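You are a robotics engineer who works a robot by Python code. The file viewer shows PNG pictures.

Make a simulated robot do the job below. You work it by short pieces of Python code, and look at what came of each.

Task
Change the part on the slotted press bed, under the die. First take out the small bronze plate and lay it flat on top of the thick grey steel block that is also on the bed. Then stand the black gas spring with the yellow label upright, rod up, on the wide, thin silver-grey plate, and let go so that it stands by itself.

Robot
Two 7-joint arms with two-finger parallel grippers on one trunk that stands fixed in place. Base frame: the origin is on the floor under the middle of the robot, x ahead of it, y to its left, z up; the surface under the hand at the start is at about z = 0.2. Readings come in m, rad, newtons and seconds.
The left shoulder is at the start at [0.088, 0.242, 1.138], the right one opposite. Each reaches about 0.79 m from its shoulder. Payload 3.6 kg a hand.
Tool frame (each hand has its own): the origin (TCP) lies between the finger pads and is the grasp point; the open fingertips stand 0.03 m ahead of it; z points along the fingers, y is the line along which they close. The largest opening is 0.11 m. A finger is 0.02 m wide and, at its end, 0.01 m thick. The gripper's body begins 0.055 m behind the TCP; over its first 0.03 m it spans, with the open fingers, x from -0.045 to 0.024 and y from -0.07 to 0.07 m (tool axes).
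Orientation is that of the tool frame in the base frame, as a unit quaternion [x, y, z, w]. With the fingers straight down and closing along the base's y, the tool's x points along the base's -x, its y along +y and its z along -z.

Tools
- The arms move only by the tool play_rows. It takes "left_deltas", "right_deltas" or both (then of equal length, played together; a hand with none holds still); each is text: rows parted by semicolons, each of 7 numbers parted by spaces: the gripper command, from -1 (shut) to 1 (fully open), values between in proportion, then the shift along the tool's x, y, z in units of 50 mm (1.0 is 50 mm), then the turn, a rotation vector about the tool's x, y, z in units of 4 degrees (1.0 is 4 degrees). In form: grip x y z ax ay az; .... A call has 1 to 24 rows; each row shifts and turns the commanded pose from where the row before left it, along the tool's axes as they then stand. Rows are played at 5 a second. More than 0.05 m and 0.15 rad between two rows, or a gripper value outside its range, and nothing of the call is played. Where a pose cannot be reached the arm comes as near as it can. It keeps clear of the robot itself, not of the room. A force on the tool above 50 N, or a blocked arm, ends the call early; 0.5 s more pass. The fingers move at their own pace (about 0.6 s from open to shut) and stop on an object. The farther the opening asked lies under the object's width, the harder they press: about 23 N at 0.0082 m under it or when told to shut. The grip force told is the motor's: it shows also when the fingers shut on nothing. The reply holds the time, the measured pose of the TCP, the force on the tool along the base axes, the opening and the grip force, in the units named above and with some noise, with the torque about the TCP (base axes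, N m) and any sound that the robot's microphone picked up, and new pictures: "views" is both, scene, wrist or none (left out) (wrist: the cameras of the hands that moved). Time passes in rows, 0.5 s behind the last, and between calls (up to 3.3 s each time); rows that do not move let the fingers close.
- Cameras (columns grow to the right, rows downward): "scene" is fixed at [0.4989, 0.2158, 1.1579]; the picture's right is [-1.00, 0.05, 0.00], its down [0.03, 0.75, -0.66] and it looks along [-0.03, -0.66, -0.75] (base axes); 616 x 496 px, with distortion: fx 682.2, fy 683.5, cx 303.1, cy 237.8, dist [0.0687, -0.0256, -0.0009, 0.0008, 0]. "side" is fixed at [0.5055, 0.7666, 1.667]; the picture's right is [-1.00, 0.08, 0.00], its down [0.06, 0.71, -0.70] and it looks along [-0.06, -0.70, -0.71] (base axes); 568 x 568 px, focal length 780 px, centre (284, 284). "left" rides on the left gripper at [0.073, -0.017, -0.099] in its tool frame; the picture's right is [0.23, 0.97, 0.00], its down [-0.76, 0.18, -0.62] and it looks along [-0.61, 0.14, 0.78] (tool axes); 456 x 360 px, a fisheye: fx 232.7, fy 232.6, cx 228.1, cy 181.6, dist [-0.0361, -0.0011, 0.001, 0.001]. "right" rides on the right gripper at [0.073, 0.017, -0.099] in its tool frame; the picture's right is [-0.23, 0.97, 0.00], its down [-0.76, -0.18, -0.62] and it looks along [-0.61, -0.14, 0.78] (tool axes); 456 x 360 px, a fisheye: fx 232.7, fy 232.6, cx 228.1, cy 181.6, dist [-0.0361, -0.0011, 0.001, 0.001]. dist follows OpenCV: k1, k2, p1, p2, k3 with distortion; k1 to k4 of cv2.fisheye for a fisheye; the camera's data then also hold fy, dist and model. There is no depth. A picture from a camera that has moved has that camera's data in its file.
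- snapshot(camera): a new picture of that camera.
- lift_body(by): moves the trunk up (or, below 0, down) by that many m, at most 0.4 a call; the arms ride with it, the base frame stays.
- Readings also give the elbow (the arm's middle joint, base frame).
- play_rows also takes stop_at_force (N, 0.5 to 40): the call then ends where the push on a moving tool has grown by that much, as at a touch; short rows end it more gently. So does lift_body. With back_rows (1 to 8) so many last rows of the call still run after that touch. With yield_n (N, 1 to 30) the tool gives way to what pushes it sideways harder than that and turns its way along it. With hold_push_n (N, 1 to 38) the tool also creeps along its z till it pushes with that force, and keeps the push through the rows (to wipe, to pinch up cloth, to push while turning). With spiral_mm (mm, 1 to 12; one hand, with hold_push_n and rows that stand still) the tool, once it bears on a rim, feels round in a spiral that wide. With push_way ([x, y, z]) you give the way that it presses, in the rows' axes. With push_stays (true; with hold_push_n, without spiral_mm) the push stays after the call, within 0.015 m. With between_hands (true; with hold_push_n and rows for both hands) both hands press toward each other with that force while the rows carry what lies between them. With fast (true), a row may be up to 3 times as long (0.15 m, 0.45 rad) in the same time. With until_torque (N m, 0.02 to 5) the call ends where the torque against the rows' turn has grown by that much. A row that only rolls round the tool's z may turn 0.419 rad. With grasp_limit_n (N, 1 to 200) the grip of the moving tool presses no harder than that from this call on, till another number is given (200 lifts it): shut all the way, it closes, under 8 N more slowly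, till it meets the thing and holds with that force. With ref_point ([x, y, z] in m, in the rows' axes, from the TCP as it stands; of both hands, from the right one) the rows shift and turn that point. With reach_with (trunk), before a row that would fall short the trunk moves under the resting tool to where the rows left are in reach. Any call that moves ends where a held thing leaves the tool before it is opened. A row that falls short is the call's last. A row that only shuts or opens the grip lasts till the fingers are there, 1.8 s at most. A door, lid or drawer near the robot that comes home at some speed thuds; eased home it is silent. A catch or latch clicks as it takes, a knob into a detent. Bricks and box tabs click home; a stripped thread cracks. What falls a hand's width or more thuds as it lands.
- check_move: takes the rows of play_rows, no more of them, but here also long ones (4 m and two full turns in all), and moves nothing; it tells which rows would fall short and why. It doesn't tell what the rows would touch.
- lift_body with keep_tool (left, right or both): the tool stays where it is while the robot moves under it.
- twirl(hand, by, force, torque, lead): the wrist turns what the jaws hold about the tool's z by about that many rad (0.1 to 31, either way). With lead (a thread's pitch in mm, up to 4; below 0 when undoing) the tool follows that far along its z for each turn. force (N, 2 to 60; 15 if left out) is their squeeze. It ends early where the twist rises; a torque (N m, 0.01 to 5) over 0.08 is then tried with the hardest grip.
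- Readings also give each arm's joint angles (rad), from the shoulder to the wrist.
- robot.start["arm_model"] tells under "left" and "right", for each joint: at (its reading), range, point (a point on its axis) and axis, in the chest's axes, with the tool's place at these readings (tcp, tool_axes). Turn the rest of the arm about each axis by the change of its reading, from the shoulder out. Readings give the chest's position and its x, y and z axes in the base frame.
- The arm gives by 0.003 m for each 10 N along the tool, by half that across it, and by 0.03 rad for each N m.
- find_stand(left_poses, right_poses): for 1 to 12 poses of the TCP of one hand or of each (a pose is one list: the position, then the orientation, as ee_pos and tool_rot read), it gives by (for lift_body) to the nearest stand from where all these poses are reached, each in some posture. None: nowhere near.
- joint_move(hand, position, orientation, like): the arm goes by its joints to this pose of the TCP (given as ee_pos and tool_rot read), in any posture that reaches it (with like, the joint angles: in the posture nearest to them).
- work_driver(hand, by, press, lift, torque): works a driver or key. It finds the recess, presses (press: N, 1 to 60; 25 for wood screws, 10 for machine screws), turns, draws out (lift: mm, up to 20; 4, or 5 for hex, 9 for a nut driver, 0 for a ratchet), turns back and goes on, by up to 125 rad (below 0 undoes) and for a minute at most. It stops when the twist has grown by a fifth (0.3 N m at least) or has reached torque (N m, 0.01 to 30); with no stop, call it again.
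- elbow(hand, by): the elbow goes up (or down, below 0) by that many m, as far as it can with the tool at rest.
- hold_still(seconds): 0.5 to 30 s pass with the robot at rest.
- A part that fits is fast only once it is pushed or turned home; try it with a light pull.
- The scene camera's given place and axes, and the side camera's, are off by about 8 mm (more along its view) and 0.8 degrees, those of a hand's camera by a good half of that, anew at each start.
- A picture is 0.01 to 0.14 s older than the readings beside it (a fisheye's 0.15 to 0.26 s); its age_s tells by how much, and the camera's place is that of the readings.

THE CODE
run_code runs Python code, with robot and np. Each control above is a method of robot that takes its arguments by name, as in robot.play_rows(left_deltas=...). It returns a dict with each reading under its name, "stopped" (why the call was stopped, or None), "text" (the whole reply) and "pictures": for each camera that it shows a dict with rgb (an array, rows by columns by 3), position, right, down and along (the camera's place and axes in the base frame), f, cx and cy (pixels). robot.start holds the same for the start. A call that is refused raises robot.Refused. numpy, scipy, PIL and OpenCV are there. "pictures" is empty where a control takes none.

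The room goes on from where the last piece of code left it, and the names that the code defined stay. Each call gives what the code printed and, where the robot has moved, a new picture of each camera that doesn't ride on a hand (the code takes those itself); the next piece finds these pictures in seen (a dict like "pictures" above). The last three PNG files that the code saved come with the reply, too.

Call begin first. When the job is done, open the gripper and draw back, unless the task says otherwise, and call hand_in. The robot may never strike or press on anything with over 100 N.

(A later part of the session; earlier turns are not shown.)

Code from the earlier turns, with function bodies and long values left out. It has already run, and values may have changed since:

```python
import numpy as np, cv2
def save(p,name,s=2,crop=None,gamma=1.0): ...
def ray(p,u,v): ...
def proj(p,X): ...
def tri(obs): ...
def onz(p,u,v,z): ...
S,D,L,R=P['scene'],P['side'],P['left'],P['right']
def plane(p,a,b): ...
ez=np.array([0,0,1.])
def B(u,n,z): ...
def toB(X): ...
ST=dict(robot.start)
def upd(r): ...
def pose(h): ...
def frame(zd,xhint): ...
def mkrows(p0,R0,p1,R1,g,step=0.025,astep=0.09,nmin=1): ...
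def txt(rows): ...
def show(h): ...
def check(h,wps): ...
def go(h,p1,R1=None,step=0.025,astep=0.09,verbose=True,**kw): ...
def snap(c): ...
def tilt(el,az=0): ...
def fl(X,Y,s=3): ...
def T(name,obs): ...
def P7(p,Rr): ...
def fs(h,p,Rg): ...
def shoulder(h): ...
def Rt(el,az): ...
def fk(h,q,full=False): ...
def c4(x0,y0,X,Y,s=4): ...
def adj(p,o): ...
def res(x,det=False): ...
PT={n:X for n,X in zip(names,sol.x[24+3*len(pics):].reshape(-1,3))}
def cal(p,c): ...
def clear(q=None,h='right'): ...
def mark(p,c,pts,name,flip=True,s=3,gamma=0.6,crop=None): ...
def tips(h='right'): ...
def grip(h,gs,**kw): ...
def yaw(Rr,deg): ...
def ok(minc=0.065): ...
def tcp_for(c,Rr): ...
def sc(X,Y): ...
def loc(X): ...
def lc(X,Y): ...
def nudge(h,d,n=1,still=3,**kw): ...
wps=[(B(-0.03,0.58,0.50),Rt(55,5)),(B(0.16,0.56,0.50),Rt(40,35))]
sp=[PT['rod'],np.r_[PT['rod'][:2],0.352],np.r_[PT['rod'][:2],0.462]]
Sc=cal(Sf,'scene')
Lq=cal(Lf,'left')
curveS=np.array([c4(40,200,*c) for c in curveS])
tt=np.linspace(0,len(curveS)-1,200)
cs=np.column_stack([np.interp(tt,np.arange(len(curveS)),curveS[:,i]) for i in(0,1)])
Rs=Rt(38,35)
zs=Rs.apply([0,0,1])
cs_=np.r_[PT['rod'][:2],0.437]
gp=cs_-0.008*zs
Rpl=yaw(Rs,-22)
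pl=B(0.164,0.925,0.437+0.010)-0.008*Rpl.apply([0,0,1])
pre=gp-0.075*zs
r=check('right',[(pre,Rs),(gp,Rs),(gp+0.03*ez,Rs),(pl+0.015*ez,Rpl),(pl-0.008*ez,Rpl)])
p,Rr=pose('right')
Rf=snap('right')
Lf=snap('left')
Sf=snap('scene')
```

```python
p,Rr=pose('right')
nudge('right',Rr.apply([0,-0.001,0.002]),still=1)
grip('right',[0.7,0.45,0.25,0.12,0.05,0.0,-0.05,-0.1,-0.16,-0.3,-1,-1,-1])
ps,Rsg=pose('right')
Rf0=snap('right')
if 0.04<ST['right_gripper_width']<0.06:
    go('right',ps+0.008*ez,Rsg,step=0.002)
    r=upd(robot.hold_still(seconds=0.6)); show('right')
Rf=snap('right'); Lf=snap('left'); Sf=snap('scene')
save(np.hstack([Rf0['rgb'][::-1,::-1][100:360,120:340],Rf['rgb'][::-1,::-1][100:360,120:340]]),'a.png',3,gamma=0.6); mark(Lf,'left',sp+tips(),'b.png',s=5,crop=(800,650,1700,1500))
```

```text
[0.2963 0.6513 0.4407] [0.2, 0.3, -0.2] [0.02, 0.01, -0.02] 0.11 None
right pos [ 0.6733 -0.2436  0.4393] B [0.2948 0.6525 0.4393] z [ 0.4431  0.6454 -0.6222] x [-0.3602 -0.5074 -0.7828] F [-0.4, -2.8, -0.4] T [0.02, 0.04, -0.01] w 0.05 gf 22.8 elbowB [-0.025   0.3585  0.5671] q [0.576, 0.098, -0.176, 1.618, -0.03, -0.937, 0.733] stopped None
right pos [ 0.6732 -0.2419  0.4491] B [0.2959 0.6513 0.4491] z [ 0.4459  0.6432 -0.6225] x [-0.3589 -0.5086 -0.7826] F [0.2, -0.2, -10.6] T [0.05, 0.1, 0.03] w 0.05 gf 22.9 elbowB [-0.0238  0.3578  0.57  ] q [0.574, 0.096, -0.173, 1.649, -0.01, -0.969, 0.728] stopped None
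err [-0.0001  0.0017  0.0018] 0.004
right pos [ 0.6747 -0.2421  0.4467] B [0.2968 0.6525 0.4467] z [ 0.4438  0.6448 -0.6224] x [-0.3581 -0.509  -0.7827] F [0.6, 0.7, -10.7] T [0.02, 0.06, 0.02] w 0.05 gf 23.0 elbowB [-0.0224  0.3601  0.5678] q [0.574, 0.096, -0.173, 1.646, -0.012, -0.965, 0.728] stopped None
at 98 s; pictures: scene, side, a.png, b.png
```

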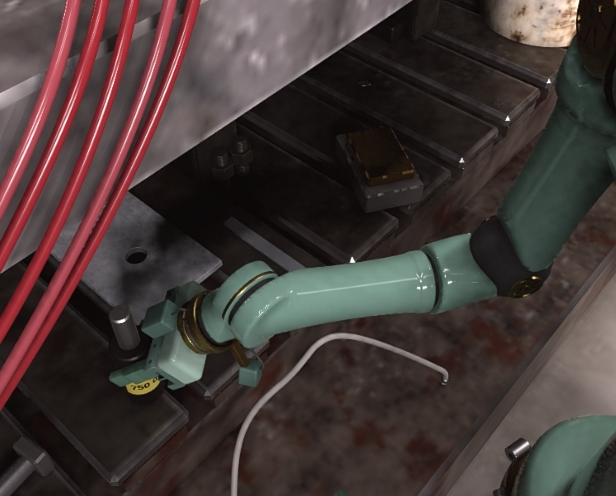

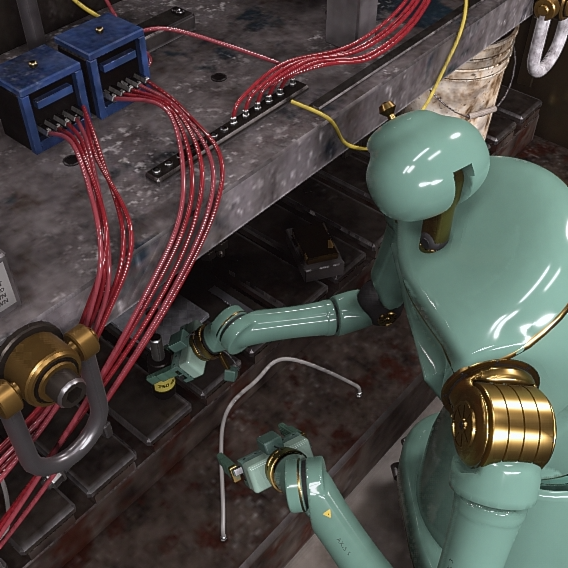

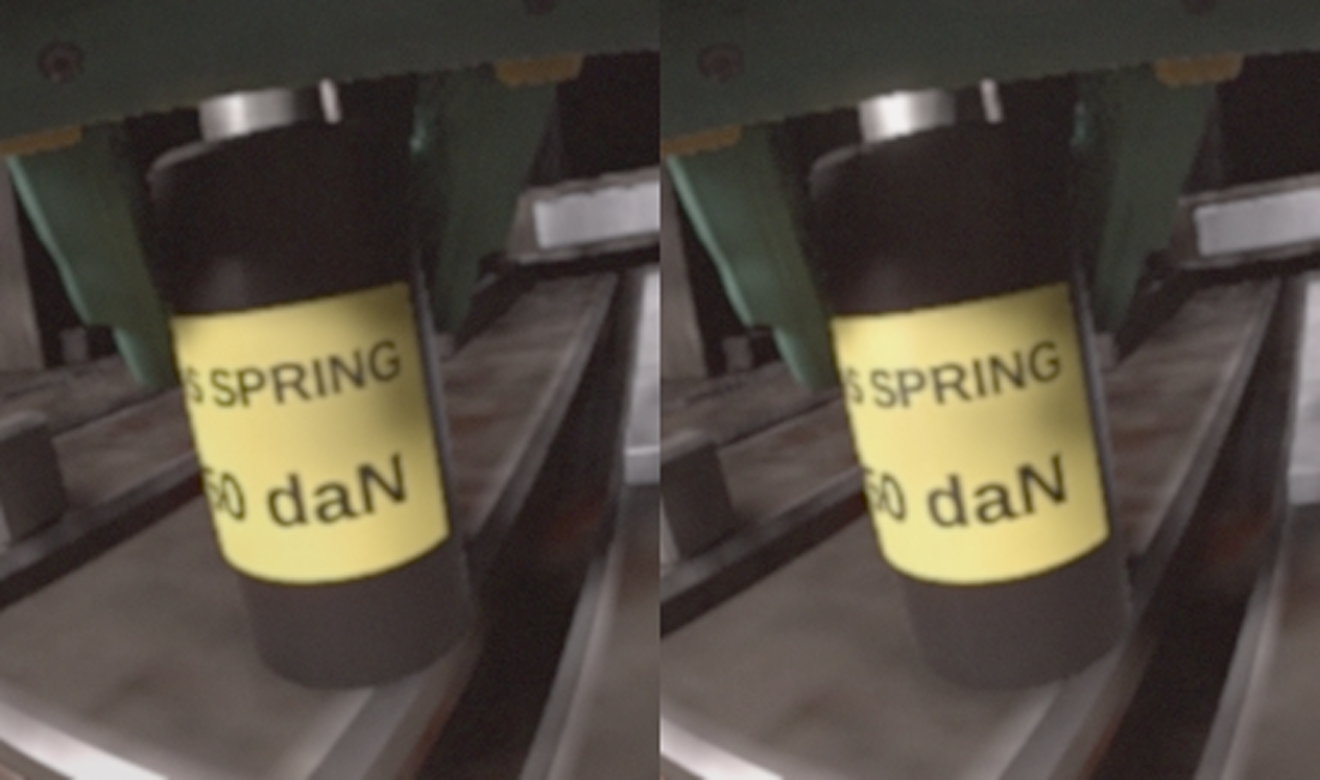

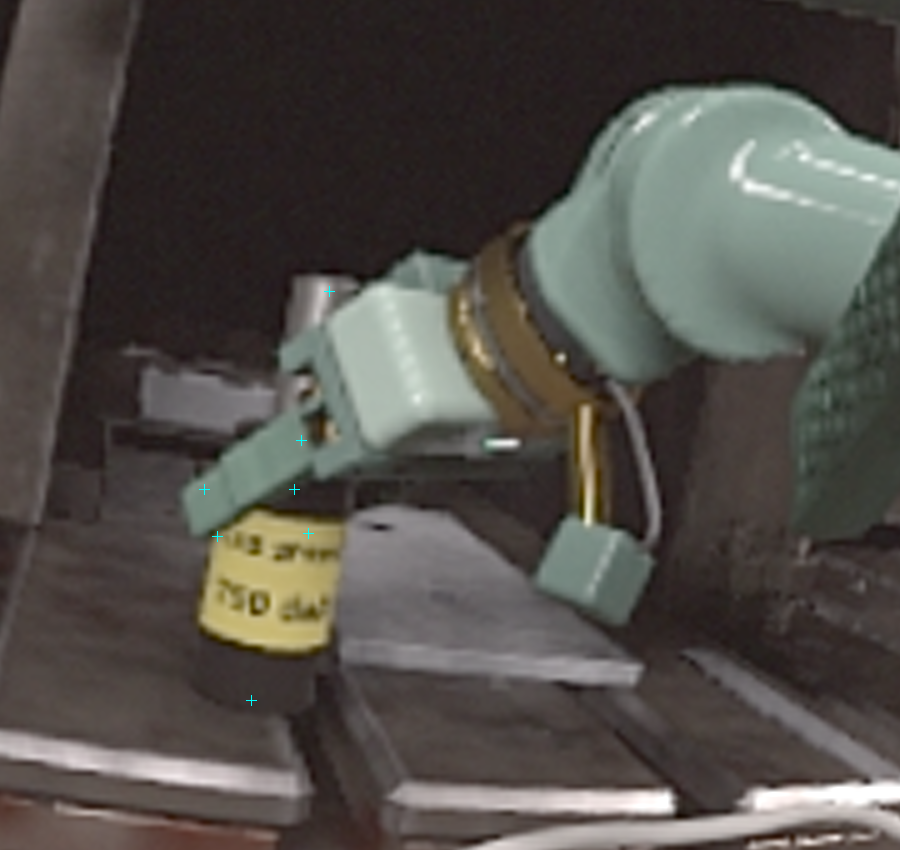

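```python
offs=Rsg.inv().apply(np.r_[PT['rod'][:2],0.352]-np.r_[ps[:2],0.440])
def tcp_s(c,Rr): return c-Rr.apply(offs)
Rpl=yaw(Rsg,-24)
go('right',np.r_[ps[:2],0.468],Rsg,step=0.008)
for c,dz in [(B(0.22,0.75,0.381),-14),(B(0.18,0.84,0.381),-22),(B(0.164,0.92,0.378),-24)]:
    Rw=yaw(Rsg,dz); go('right',tcp_s(c,Rw),Rw,step=0.012,astep=0.04)
    cl=clear(); print(cl)
    if ST['stopped'] or cl['upper'][0]<0.075 or ST['right_contact_force'][2]>-7: break
Rf=snap('right'); Lf=snap('left'); Sf=snap('scene')
mark(Rf,'right',[PT[k] for k in('si_nr','si_nl','si_fr','si_fl','hole')],'a.png'); mark(Lf,'left',[B(0.164,0.92,0.362)],'b.png',s=6,crop=(1000,700,2200,1750))
```

```text
right pos [ 0.6736 -0.2441  0.4696] B [0.2946 0.6531 0.4696] z [ 0.4473  0.6421 -0.6226] x [-0.3583 -0.5091 -0.7826] F [0.2, 0.4, -11.5] T [-0.01, 0.08, -0.02] w 0.05 gf 22.6 elbowB [-0.027   0.3613  0.5687] q [0.576, 0.11, -0.176, 1.719, 0.042, -1.052, 0.735] stopped None
err [ 0.0003 -0.0005  0.0016] 0.006
right pos [ 0.6835 -0.3659  0.4703] B [0.2142 0.7451 0.4703] z [ 0.2753  0.7347 -0.6201] x [-0.2292 -0.5762 -0.7845] F [-0.7, 0.2, -10.4] T [0.03, 0.09, 0.02] w 0.05 gf 22.7 elbowB [-0.0374  0.3897  0.5763] q [0.618, 0.173, 0.024, 1.63, 0.045, -1.038, 0.785] stopped None
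err [-0.     -0.0009  0.0013] 0.0045
{'upper': (0.189, 'fore'), 'post': (0.267, 'hand'), 'die': (0.136, 'upperarm'), 'postL': (0.235, 'hand')}
right pos [ 0.719  -0.4546  0.4706] B [0.1754 0.8324 0.4706] z [ 0.1702  0.7637 -0.6228] x [-0.1478 -0.6051 -0.7823] F [-0.3, -0.9, -10.4] T [0.04, 0.11, 0.01] w 0.05 gf 23.0 elbowB [-0.0224  0.4472  0.5969] q [0.798, 0.265, 0.096, 1.358, 0.058, -0.976, 0.808] stopped None
err [-0.0013  0.0008  0.0016] 0.0041
{'upper': (0.134, 'fore'), 'post': (0.191, 'hand'), 'die': (0.119, 'upperarm'), 'postL': (0.225, 'hand')}
right pos [ 0.7678 -0.5219  0.4634] B [0.1611 0.9143 0.4634] z [ 0.1434  0.7729 -0.6181] x [-0.119  -0.6065 -0.7861] F [0.5, 0.5, -11.2] T [0.01, 0.08, -0.03] w 0.05 gf 22.7 elbowB [0.008  0.5128 0.6426] q [1.063, 0.363, 0.058, 0.887, 0.035, -0.726, 0.744] stopped None
err [ 0.0013  0.0005 -0.0026] 0.0061
{'upper': (0.094, 'fore'), 'post': (0.153, 'hand'), 'die': (0.095, 'upperarm'), 'postL': (0.231, 'hand')}
at 107 s; pictures: scene, side, a.png, b.png
```

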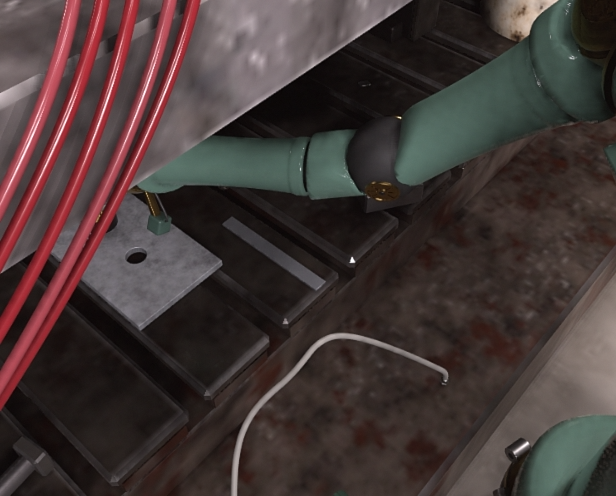

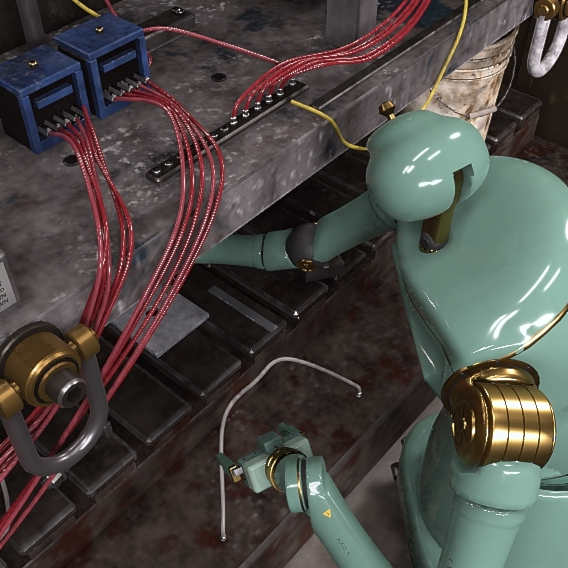

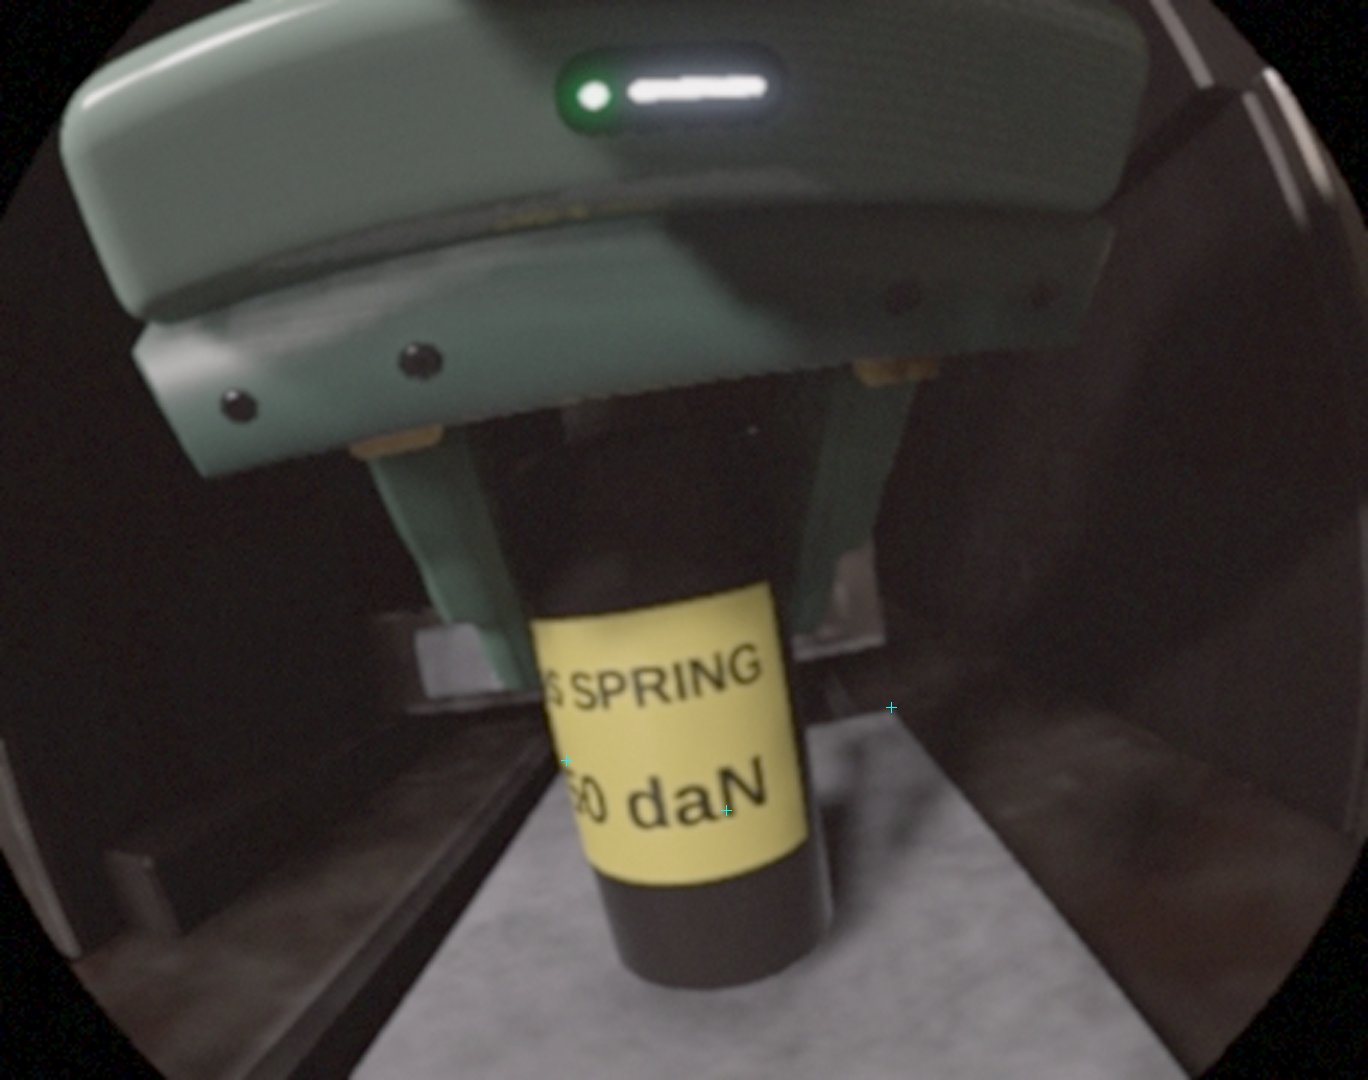

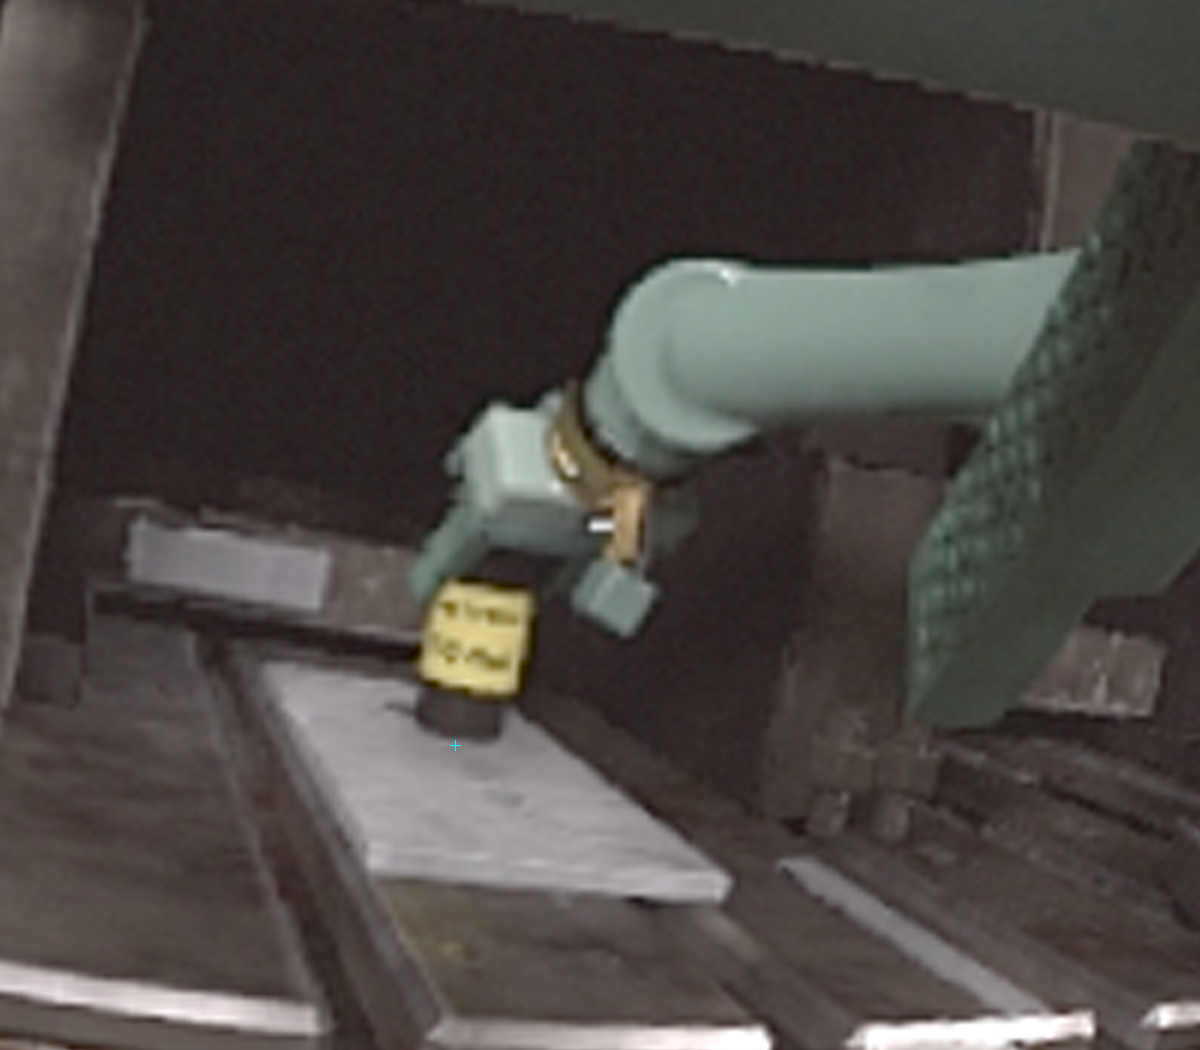

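```python
p0,_=pose('right')
r=go('right',np.r_[p0[:2],0.442],Rpl,step=0.002,stop_at_force=6)
print(clear())
if r['stopped']:
    for i in range(8):
        nudge('right',-0.001*ez)
        if ST['right_contact_force'][2]>-1.5: break
show('right')
Rf=snap('right'); Lf=snap('left')
mark(Rf,'right',[],'a.png',s=2); mark(Lf,'left',[B(0.164,0.92,0.362)],'b.png',s=6,crop=(1000,700,2200,1750))
```

```text
STOP time: 109.1
left_ee_pos: [0.4955, 0.021, 0.5295]
left_tool_rot: [0.47, 0.754, -0.244, 0.389]
left_contact_force: [0.2, 0.3, -0.4]
left_torque: [-0.01, 0.0, 0.01]
left_gripper_width: 0.1101
left_gripper_force: 0.1
left_joint angles: [0.742, 0.623, -0.927, 2.145, 0.838, -0.895, 0.155]
left_elbow: [0.2742, 0.4037, 0.622]
right_ee_pos: [0.7677, -0.522, 0.4513]
right_tool_rot: [0.26, 0.862, -0.126, 0.416]
right_contact_force: [0.9, 1.1, -8.9]
right_torque: [0.08, -0.03, 0.04]
right_gripper_width: 0.05
right_gripper_force: 23.2
right_joint angles: [1.073, 0.365, 0.052, 0.836, 0.021, -0.681, 0.742]
right_elbow: [0.3796, -0.3542, 0.6401]
right joints allow a turn about the tool's z of: [5.236, -5.411]
trunk travel left (down, up): [-0.002, 0.761]
chest position: [0.1864, -0.0001, 0.8887]
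chest axes: [[0.8571, 0.0004, -0.5151], [-0.0001, 1.0, 0.0007], [0.5151, -0.0005, 0.8571]]
stopped in row 10 (right hand): the force on the tool changed by as much as was asked; the commanded pose now lies on the row's line, as far along as the tool got
right pos [ 0.7677 -0.522   0.4513] B [0.161  0.9143 0.4513] z [ 0.1436  0.7698 -0.622 ] x [-0.1152 -0.6112 -0.783 ] F [0.9, 1.1, -8.9] T [0.08, -0.03, 0.04] w 0.05 gf 23.2 elbowB [0.0107 0.5191 0.6401] q [1.073, 0.365, 0.052, 0.836, 0.021, -0.681, 0.742] stopped stopped in row 10 (right hand): the force on the tool changed by as much as was asked; the commanded pose now lies on the row's line, as far along as the tool got
err [-0.0001 -0.0001  0.0093] 0.0077
{'upper': (0.095, 'fore'), 'post': (0.151, 'hand'), 'die': (0.094, 'upperarm'), 'postL': (0.234, 'hand')}
[0.1607 0.9143 0.4513] [1.2, 0.6, -6.3] [0.12, -0.03, 0.05] 0.05 None
[0.1607 0.9143 0.4513] [1.8, 2.2, -3.4] [0.11, 0.03, -0.02] 0.05 None
[0.1607 0.9143 0.4513] [1.5, -0.1, -0.4] [0.08, -0.03, 0.05] 0.05 None
right pos [ 0.7675 -0.5222  0.4513] B [0.1607 0.9143 0.4513] z [ 0.1423  0.7729 -0.6184] x [-0.1126 -0.6081 -0.7859] F [1.5, -0.1, -0.4] T [0.08, -0.03, 0.05] w 0.05 gf 23.0 elbowB [0.0081 0.5197 0.6433] q [1.077, 0.365, 0.051, 0.827, 0.017, -0.674, 0.744] stopped None
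at 112 s; pictures: scene, side, a.png, b.png
```

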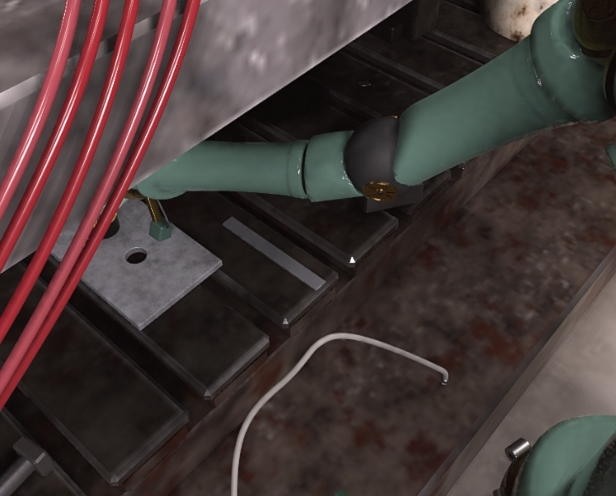

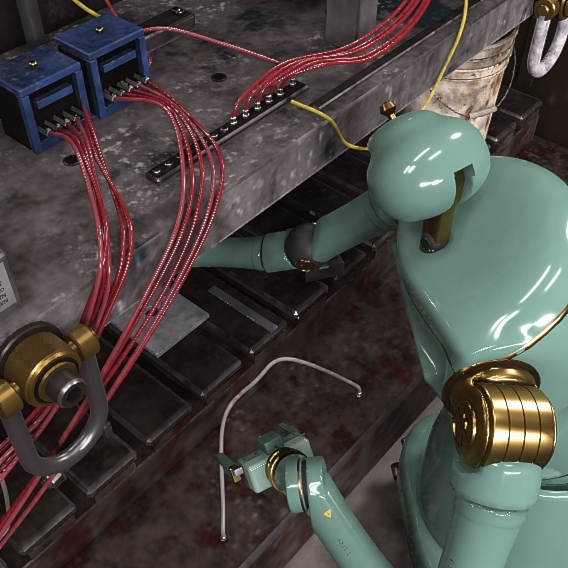

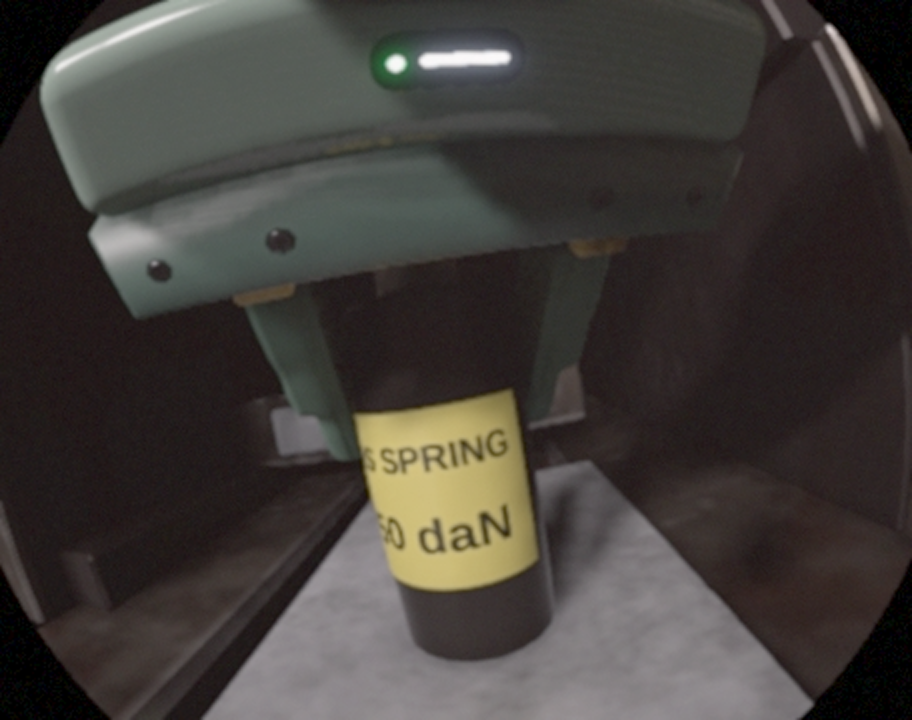

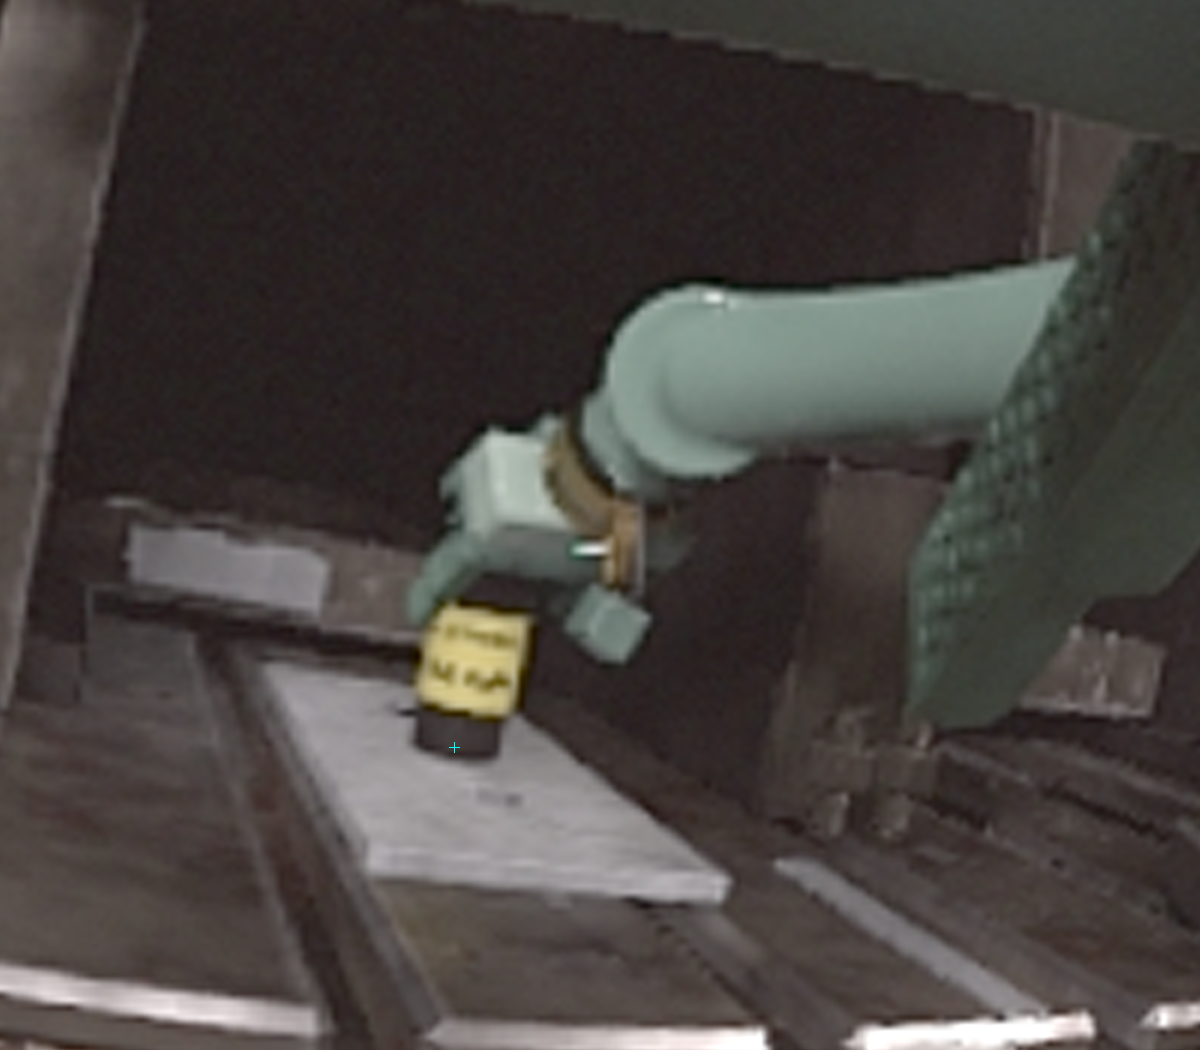

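```python
grip('right',[-0.16,-0.1,-0.03,0.05,0.2,0.4,0.7,1,1,1])
p,Rr=pose('right'); _,dh=tilt(0,11)
if ST['right_gripper_width']>0.1:
    go('right',p-0.07*dh+0.012*ez,Rr,step=0.008,stop_at_force=3); print(clear())
    if not ST['stopped']:
        go('right',B(0.15,0.72,0.48),Rr,step=0.02); print(clear())
Rf=snap('right'); Lf=snap('left')
ax_=[B(0.164,0.921,z) for z in(0.362,0.472,0.531)]
mark(Rf,'right',ax_,'a.png')
```

```text
right pos [ 0.7665 -0.5231  0.4524] B [0.1594 0.9142 0.4524] z [ 0.135   0.7705 -0.623 ] x [-0.1222 -0.6111 -0.7821] F [-0.2, -0.7, -0.7] T [-0.02, 0.04, -0.01] w 0.11 gf 0.1 elbowB [0.0071 0.517  0.6442] q [1.075, 0.361, 0.052, 0.833, 0.012, -0.688, 0.744] stopped None
right pos [ 0.7077 -0.486   0.4636] B [0.145  0.8462 0.4636] z [ 0.135   0.7705 -0.623 ] x [-0.1222 -0.6111 -0.7821] F [0.3, 0.0, 0.5] T [0.0, -0.04, 0.01] w 0.11 gf 0.1 elbowB [-0.0291  0.4522  0.5983] q [0.789, 0.293, 0.141, 1.318, 0.063, -0.934, 0.794] stopped None
err [-0.0002 -0.0012 -0.0008] 0.0
{'upper': (0.115, 'fore'), 'post': (0.16, 'hand'), 'die': (0.118, 'upperarm'), 'postL': (0.25, 'hand')}
right pos [ 0.6223 -0.3934  0.4781] B [0.1518 0.7204 0.4781] z [ 0.135   0.7705 -0.623 ] x [-0.1222 -0.6111 -0.7821] F [0.0, 0.6, 0.4] T [0.0, 0.02, 0.01] w 0.11 gf 0.1 elbowB [-0.0517  0.3443  0.5675] q [0.482, 0.101, 0.134, 1.819, -0.03, -1.159, 0.887] stopped None
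err [ 0.0015  0.001  -0.0019] 0.0
{'upper': (0.17, 'hand'), 'post': (0.25, 'hand'), 'die': (0.148, 'upperarm'), 'postL': (0.293, 'hand')}
at 121 s; pictures: scene, side, a.png
```

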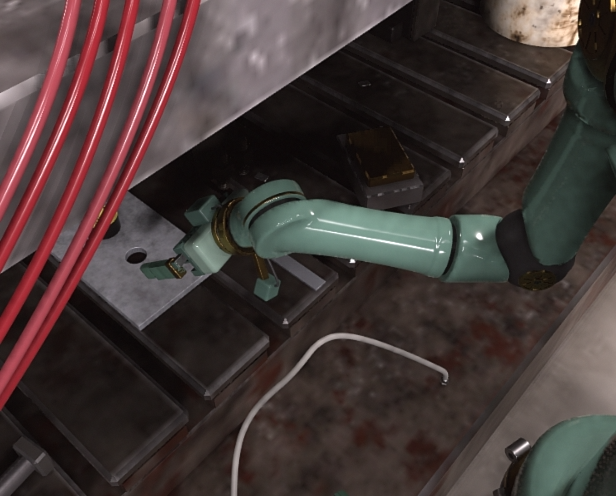

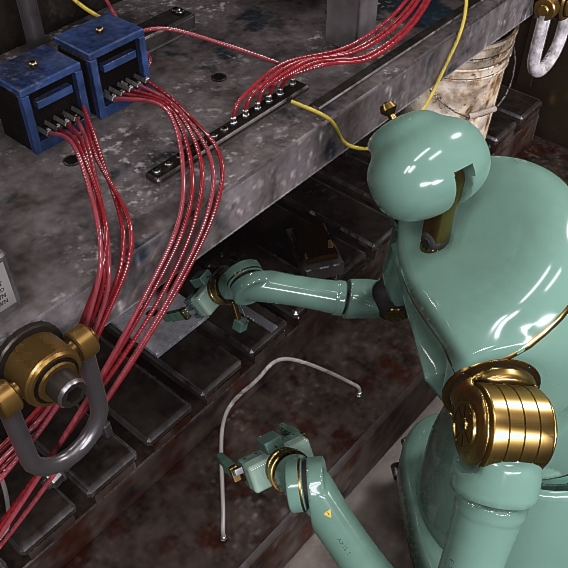

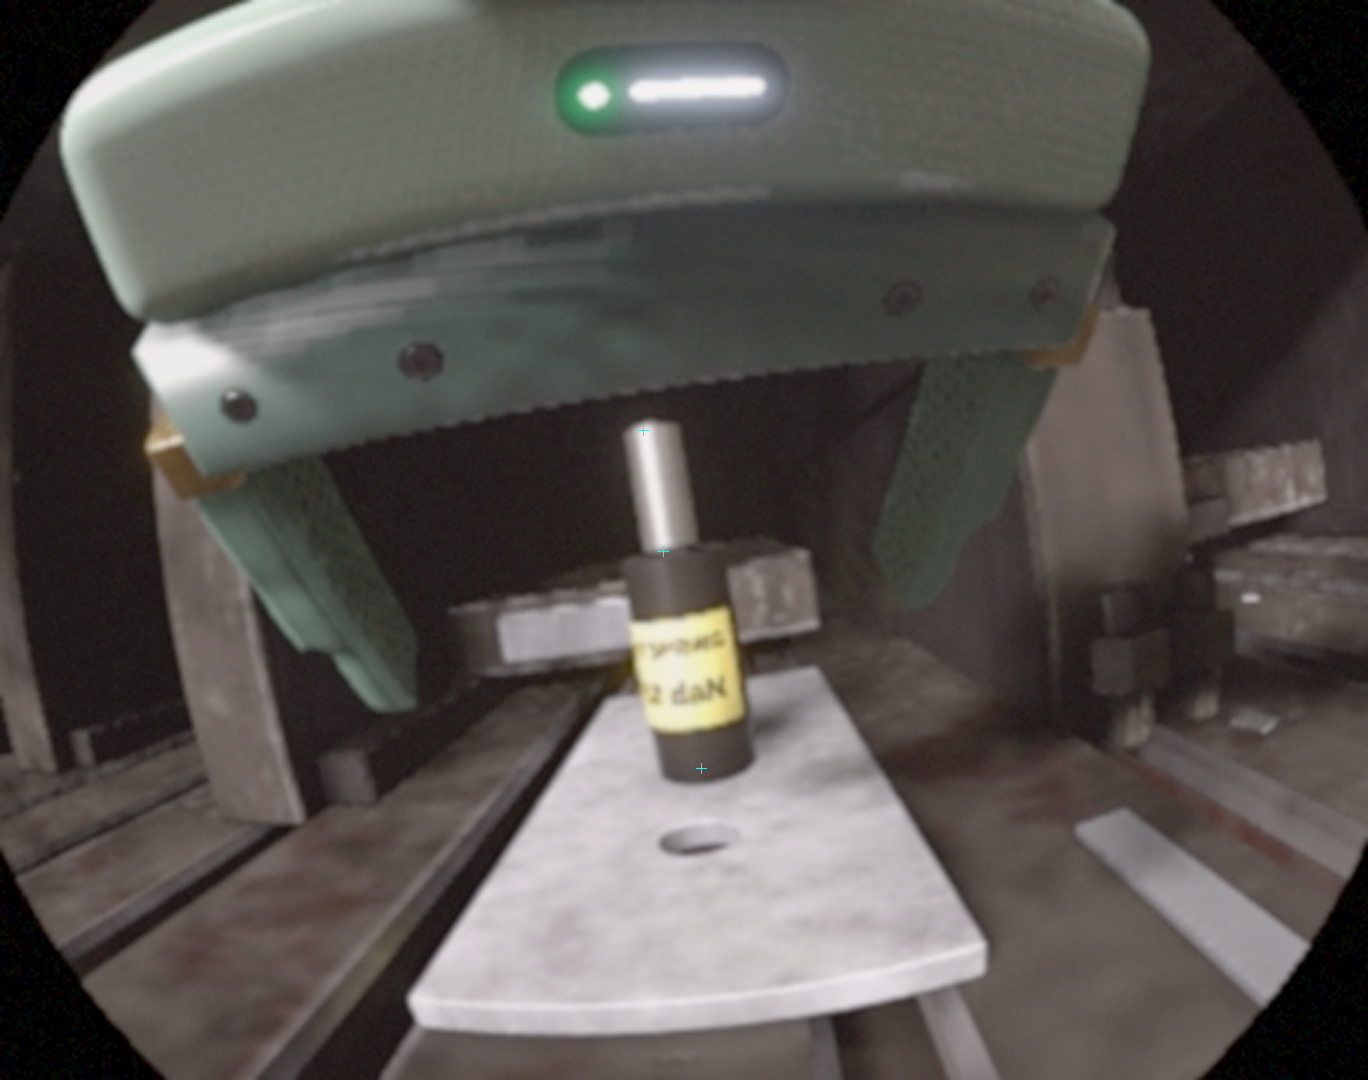

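```python
wps=[(B(0.13,0.60,0.50),Rt(42,15)),(B(0.13,0.50,0.50),Rt(52,20))]
r=check('right',wps)
if 'every row' in r['text']:
    for wp,Rw in wps: go('right',wp,Rw,step=0.02); print(clear())
r=upd(robot.hold_still(seconds=3))
Rf=snap('right'); Lf=snap('left'); Sf=snap('scene')
mark(Rf,'right',[],'a.png'); mark(Lf,'left',[],'b.png')
save(np.hstack([S['rgb'],Sf['rgb']]),'c.png',1.5,gamma=0.6)
```

```text
every row is in reach
right pos [ 0.5209 -0.3267  0.5018] B [0.1289 0.6012 0.5018] z [ 0.1977  0.7173 -0.6681] x [-0.1712 -0.6458 -0.7441] F [-0.1, -0.4, -0.6] T [0.03, 0.02, 0.02] w 0.11 gf 0.0 elbowB [-0.0962  0.2492  0.5813] q [0.15, -0.003, 0.065, 2.231, 0.005, -1.278, 0.852] stopped None
err [ 0.0001 -0.0016  0.0018] 0.0058
{'upper': (0.205, 'hand'), 'post': (0.342, 'hand'), 'die': (0.171, 'upperarm'), 'postL': (0.39, 'hand')}
right pos [ 0.4456 -0.2546  0.4997] B [0.1281 0.497  0.4997] z [ 0.2128  0.5825 -0.7845] x [-0.2659 -0.7381 -0.6201] F [-0.2, 0.3, -0.3] T [-0.01, 0.03, 0.01] w 0.11 gf 0.0 elbowB [-0.123   0.1906  0.6037] q [-0.056, -0.056, -0.117, 2.409, 0.005, -1.445, 0.892] stopped None
err [-0.0035  0.0008 -0.0003] 0.0063
{'upper': (0.279, 'hand'), 'post': (0.434, 'hand'), 'die': (0.183, 'upperarm'), 'postL': (0.466, 'hand')}
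at 128 s; pictures: scene, side, a.png, b.png, c.png
```

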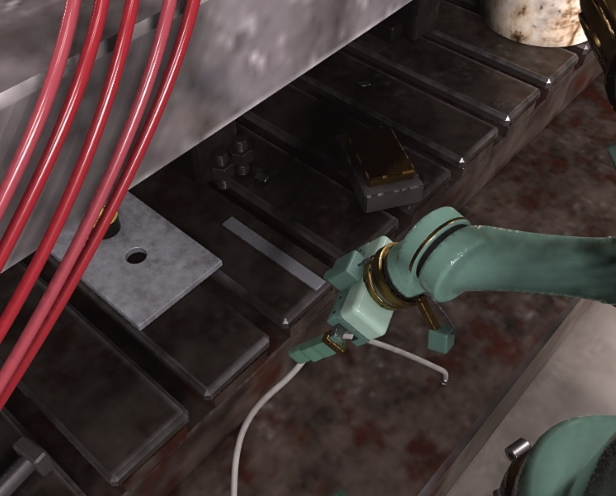

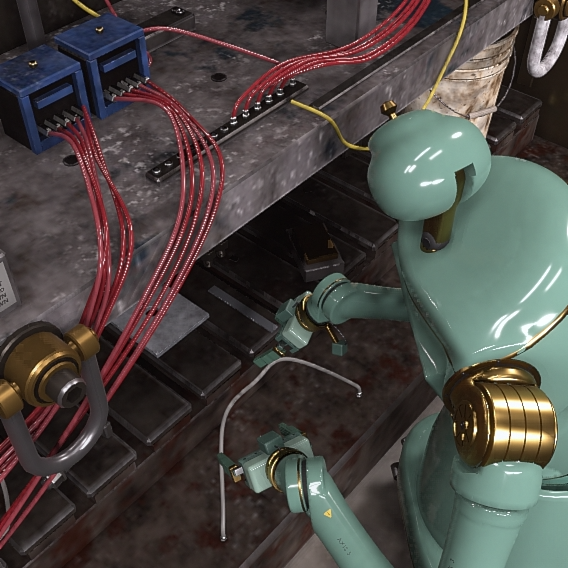

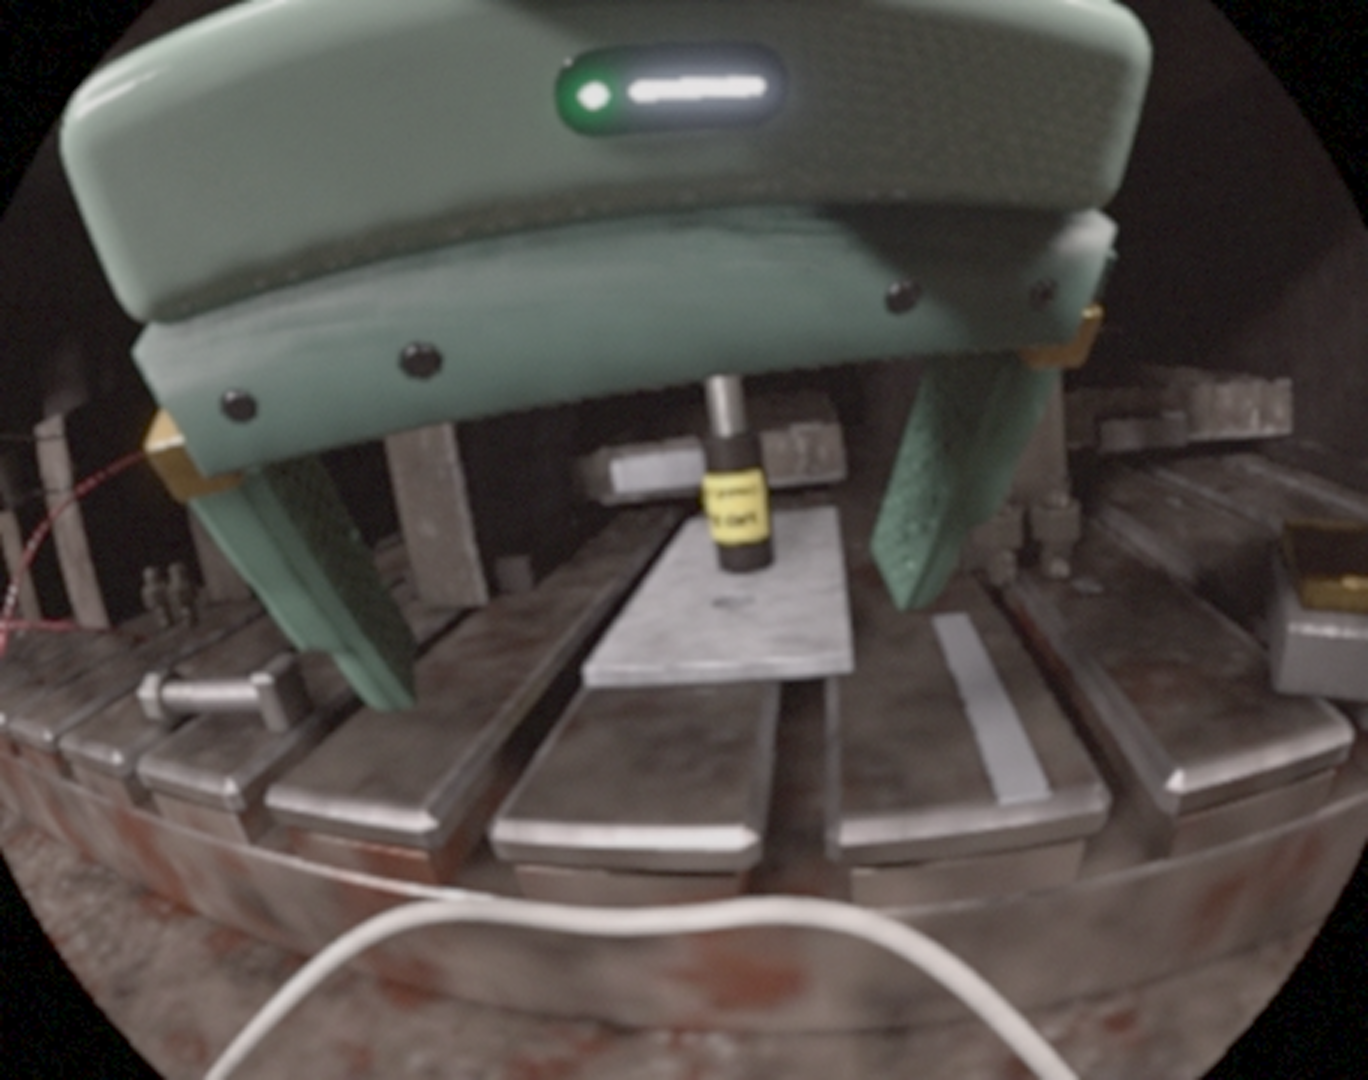

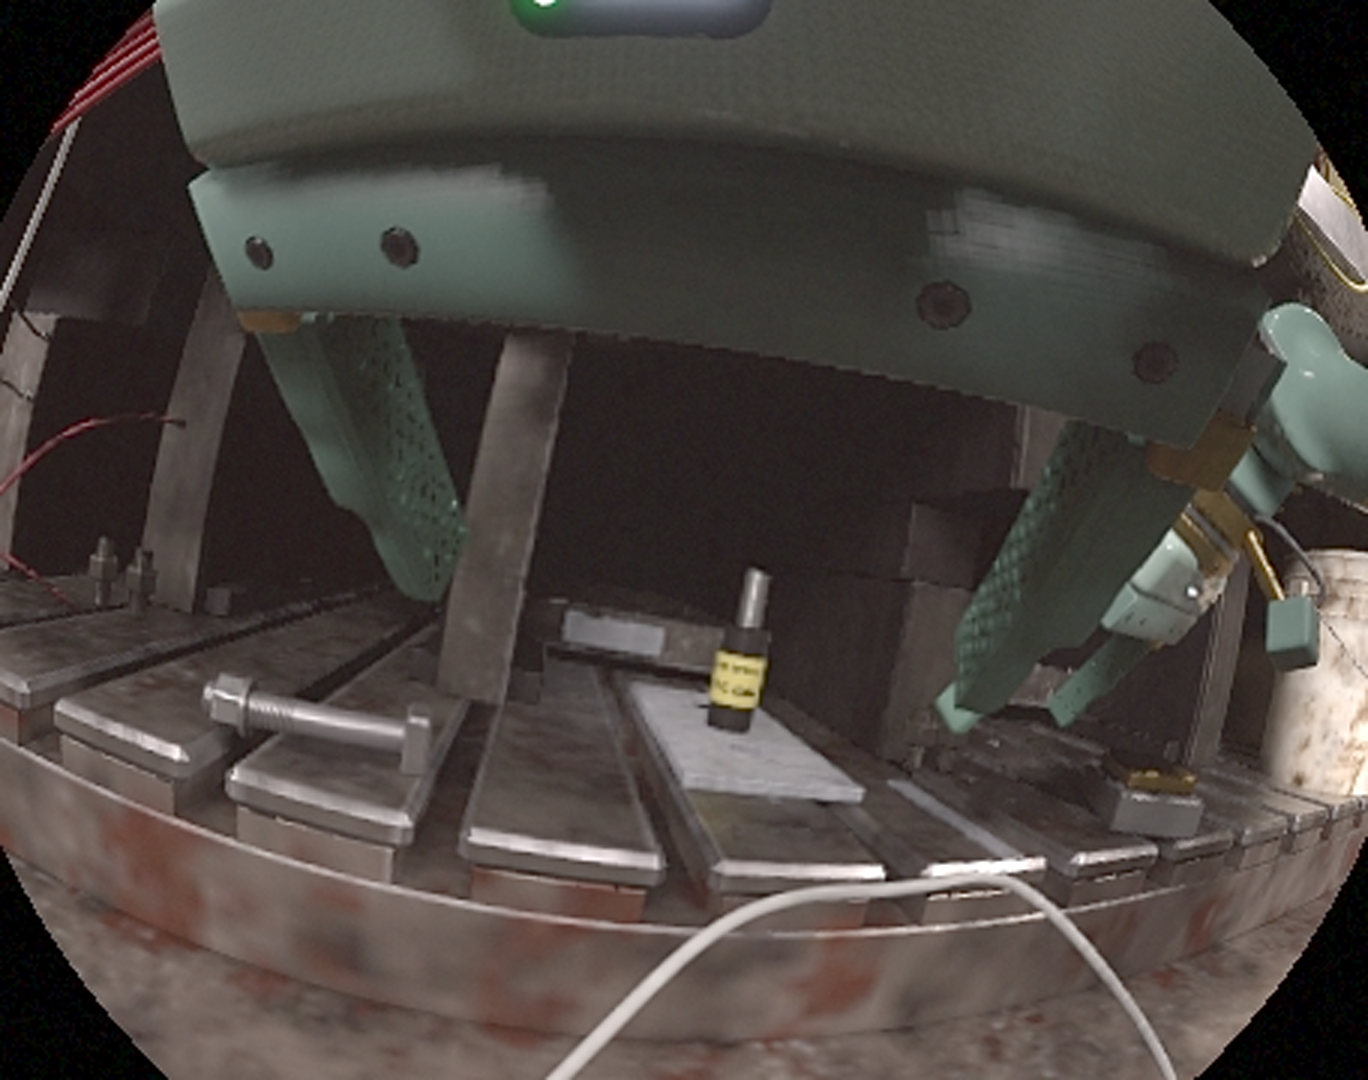

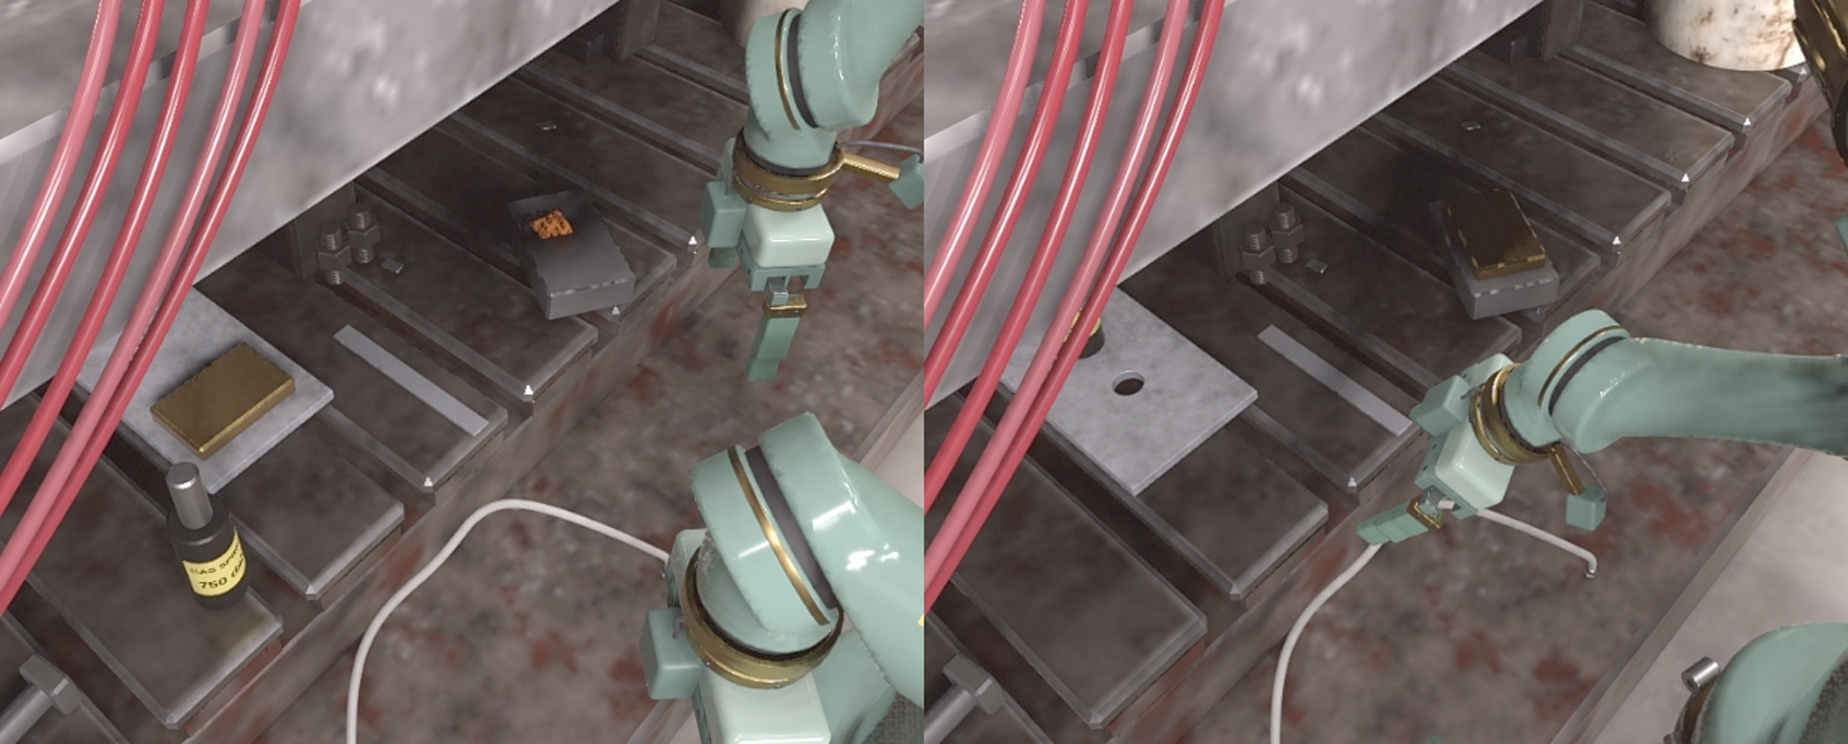

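Request:
hand_in()

```text
Handed in.
```

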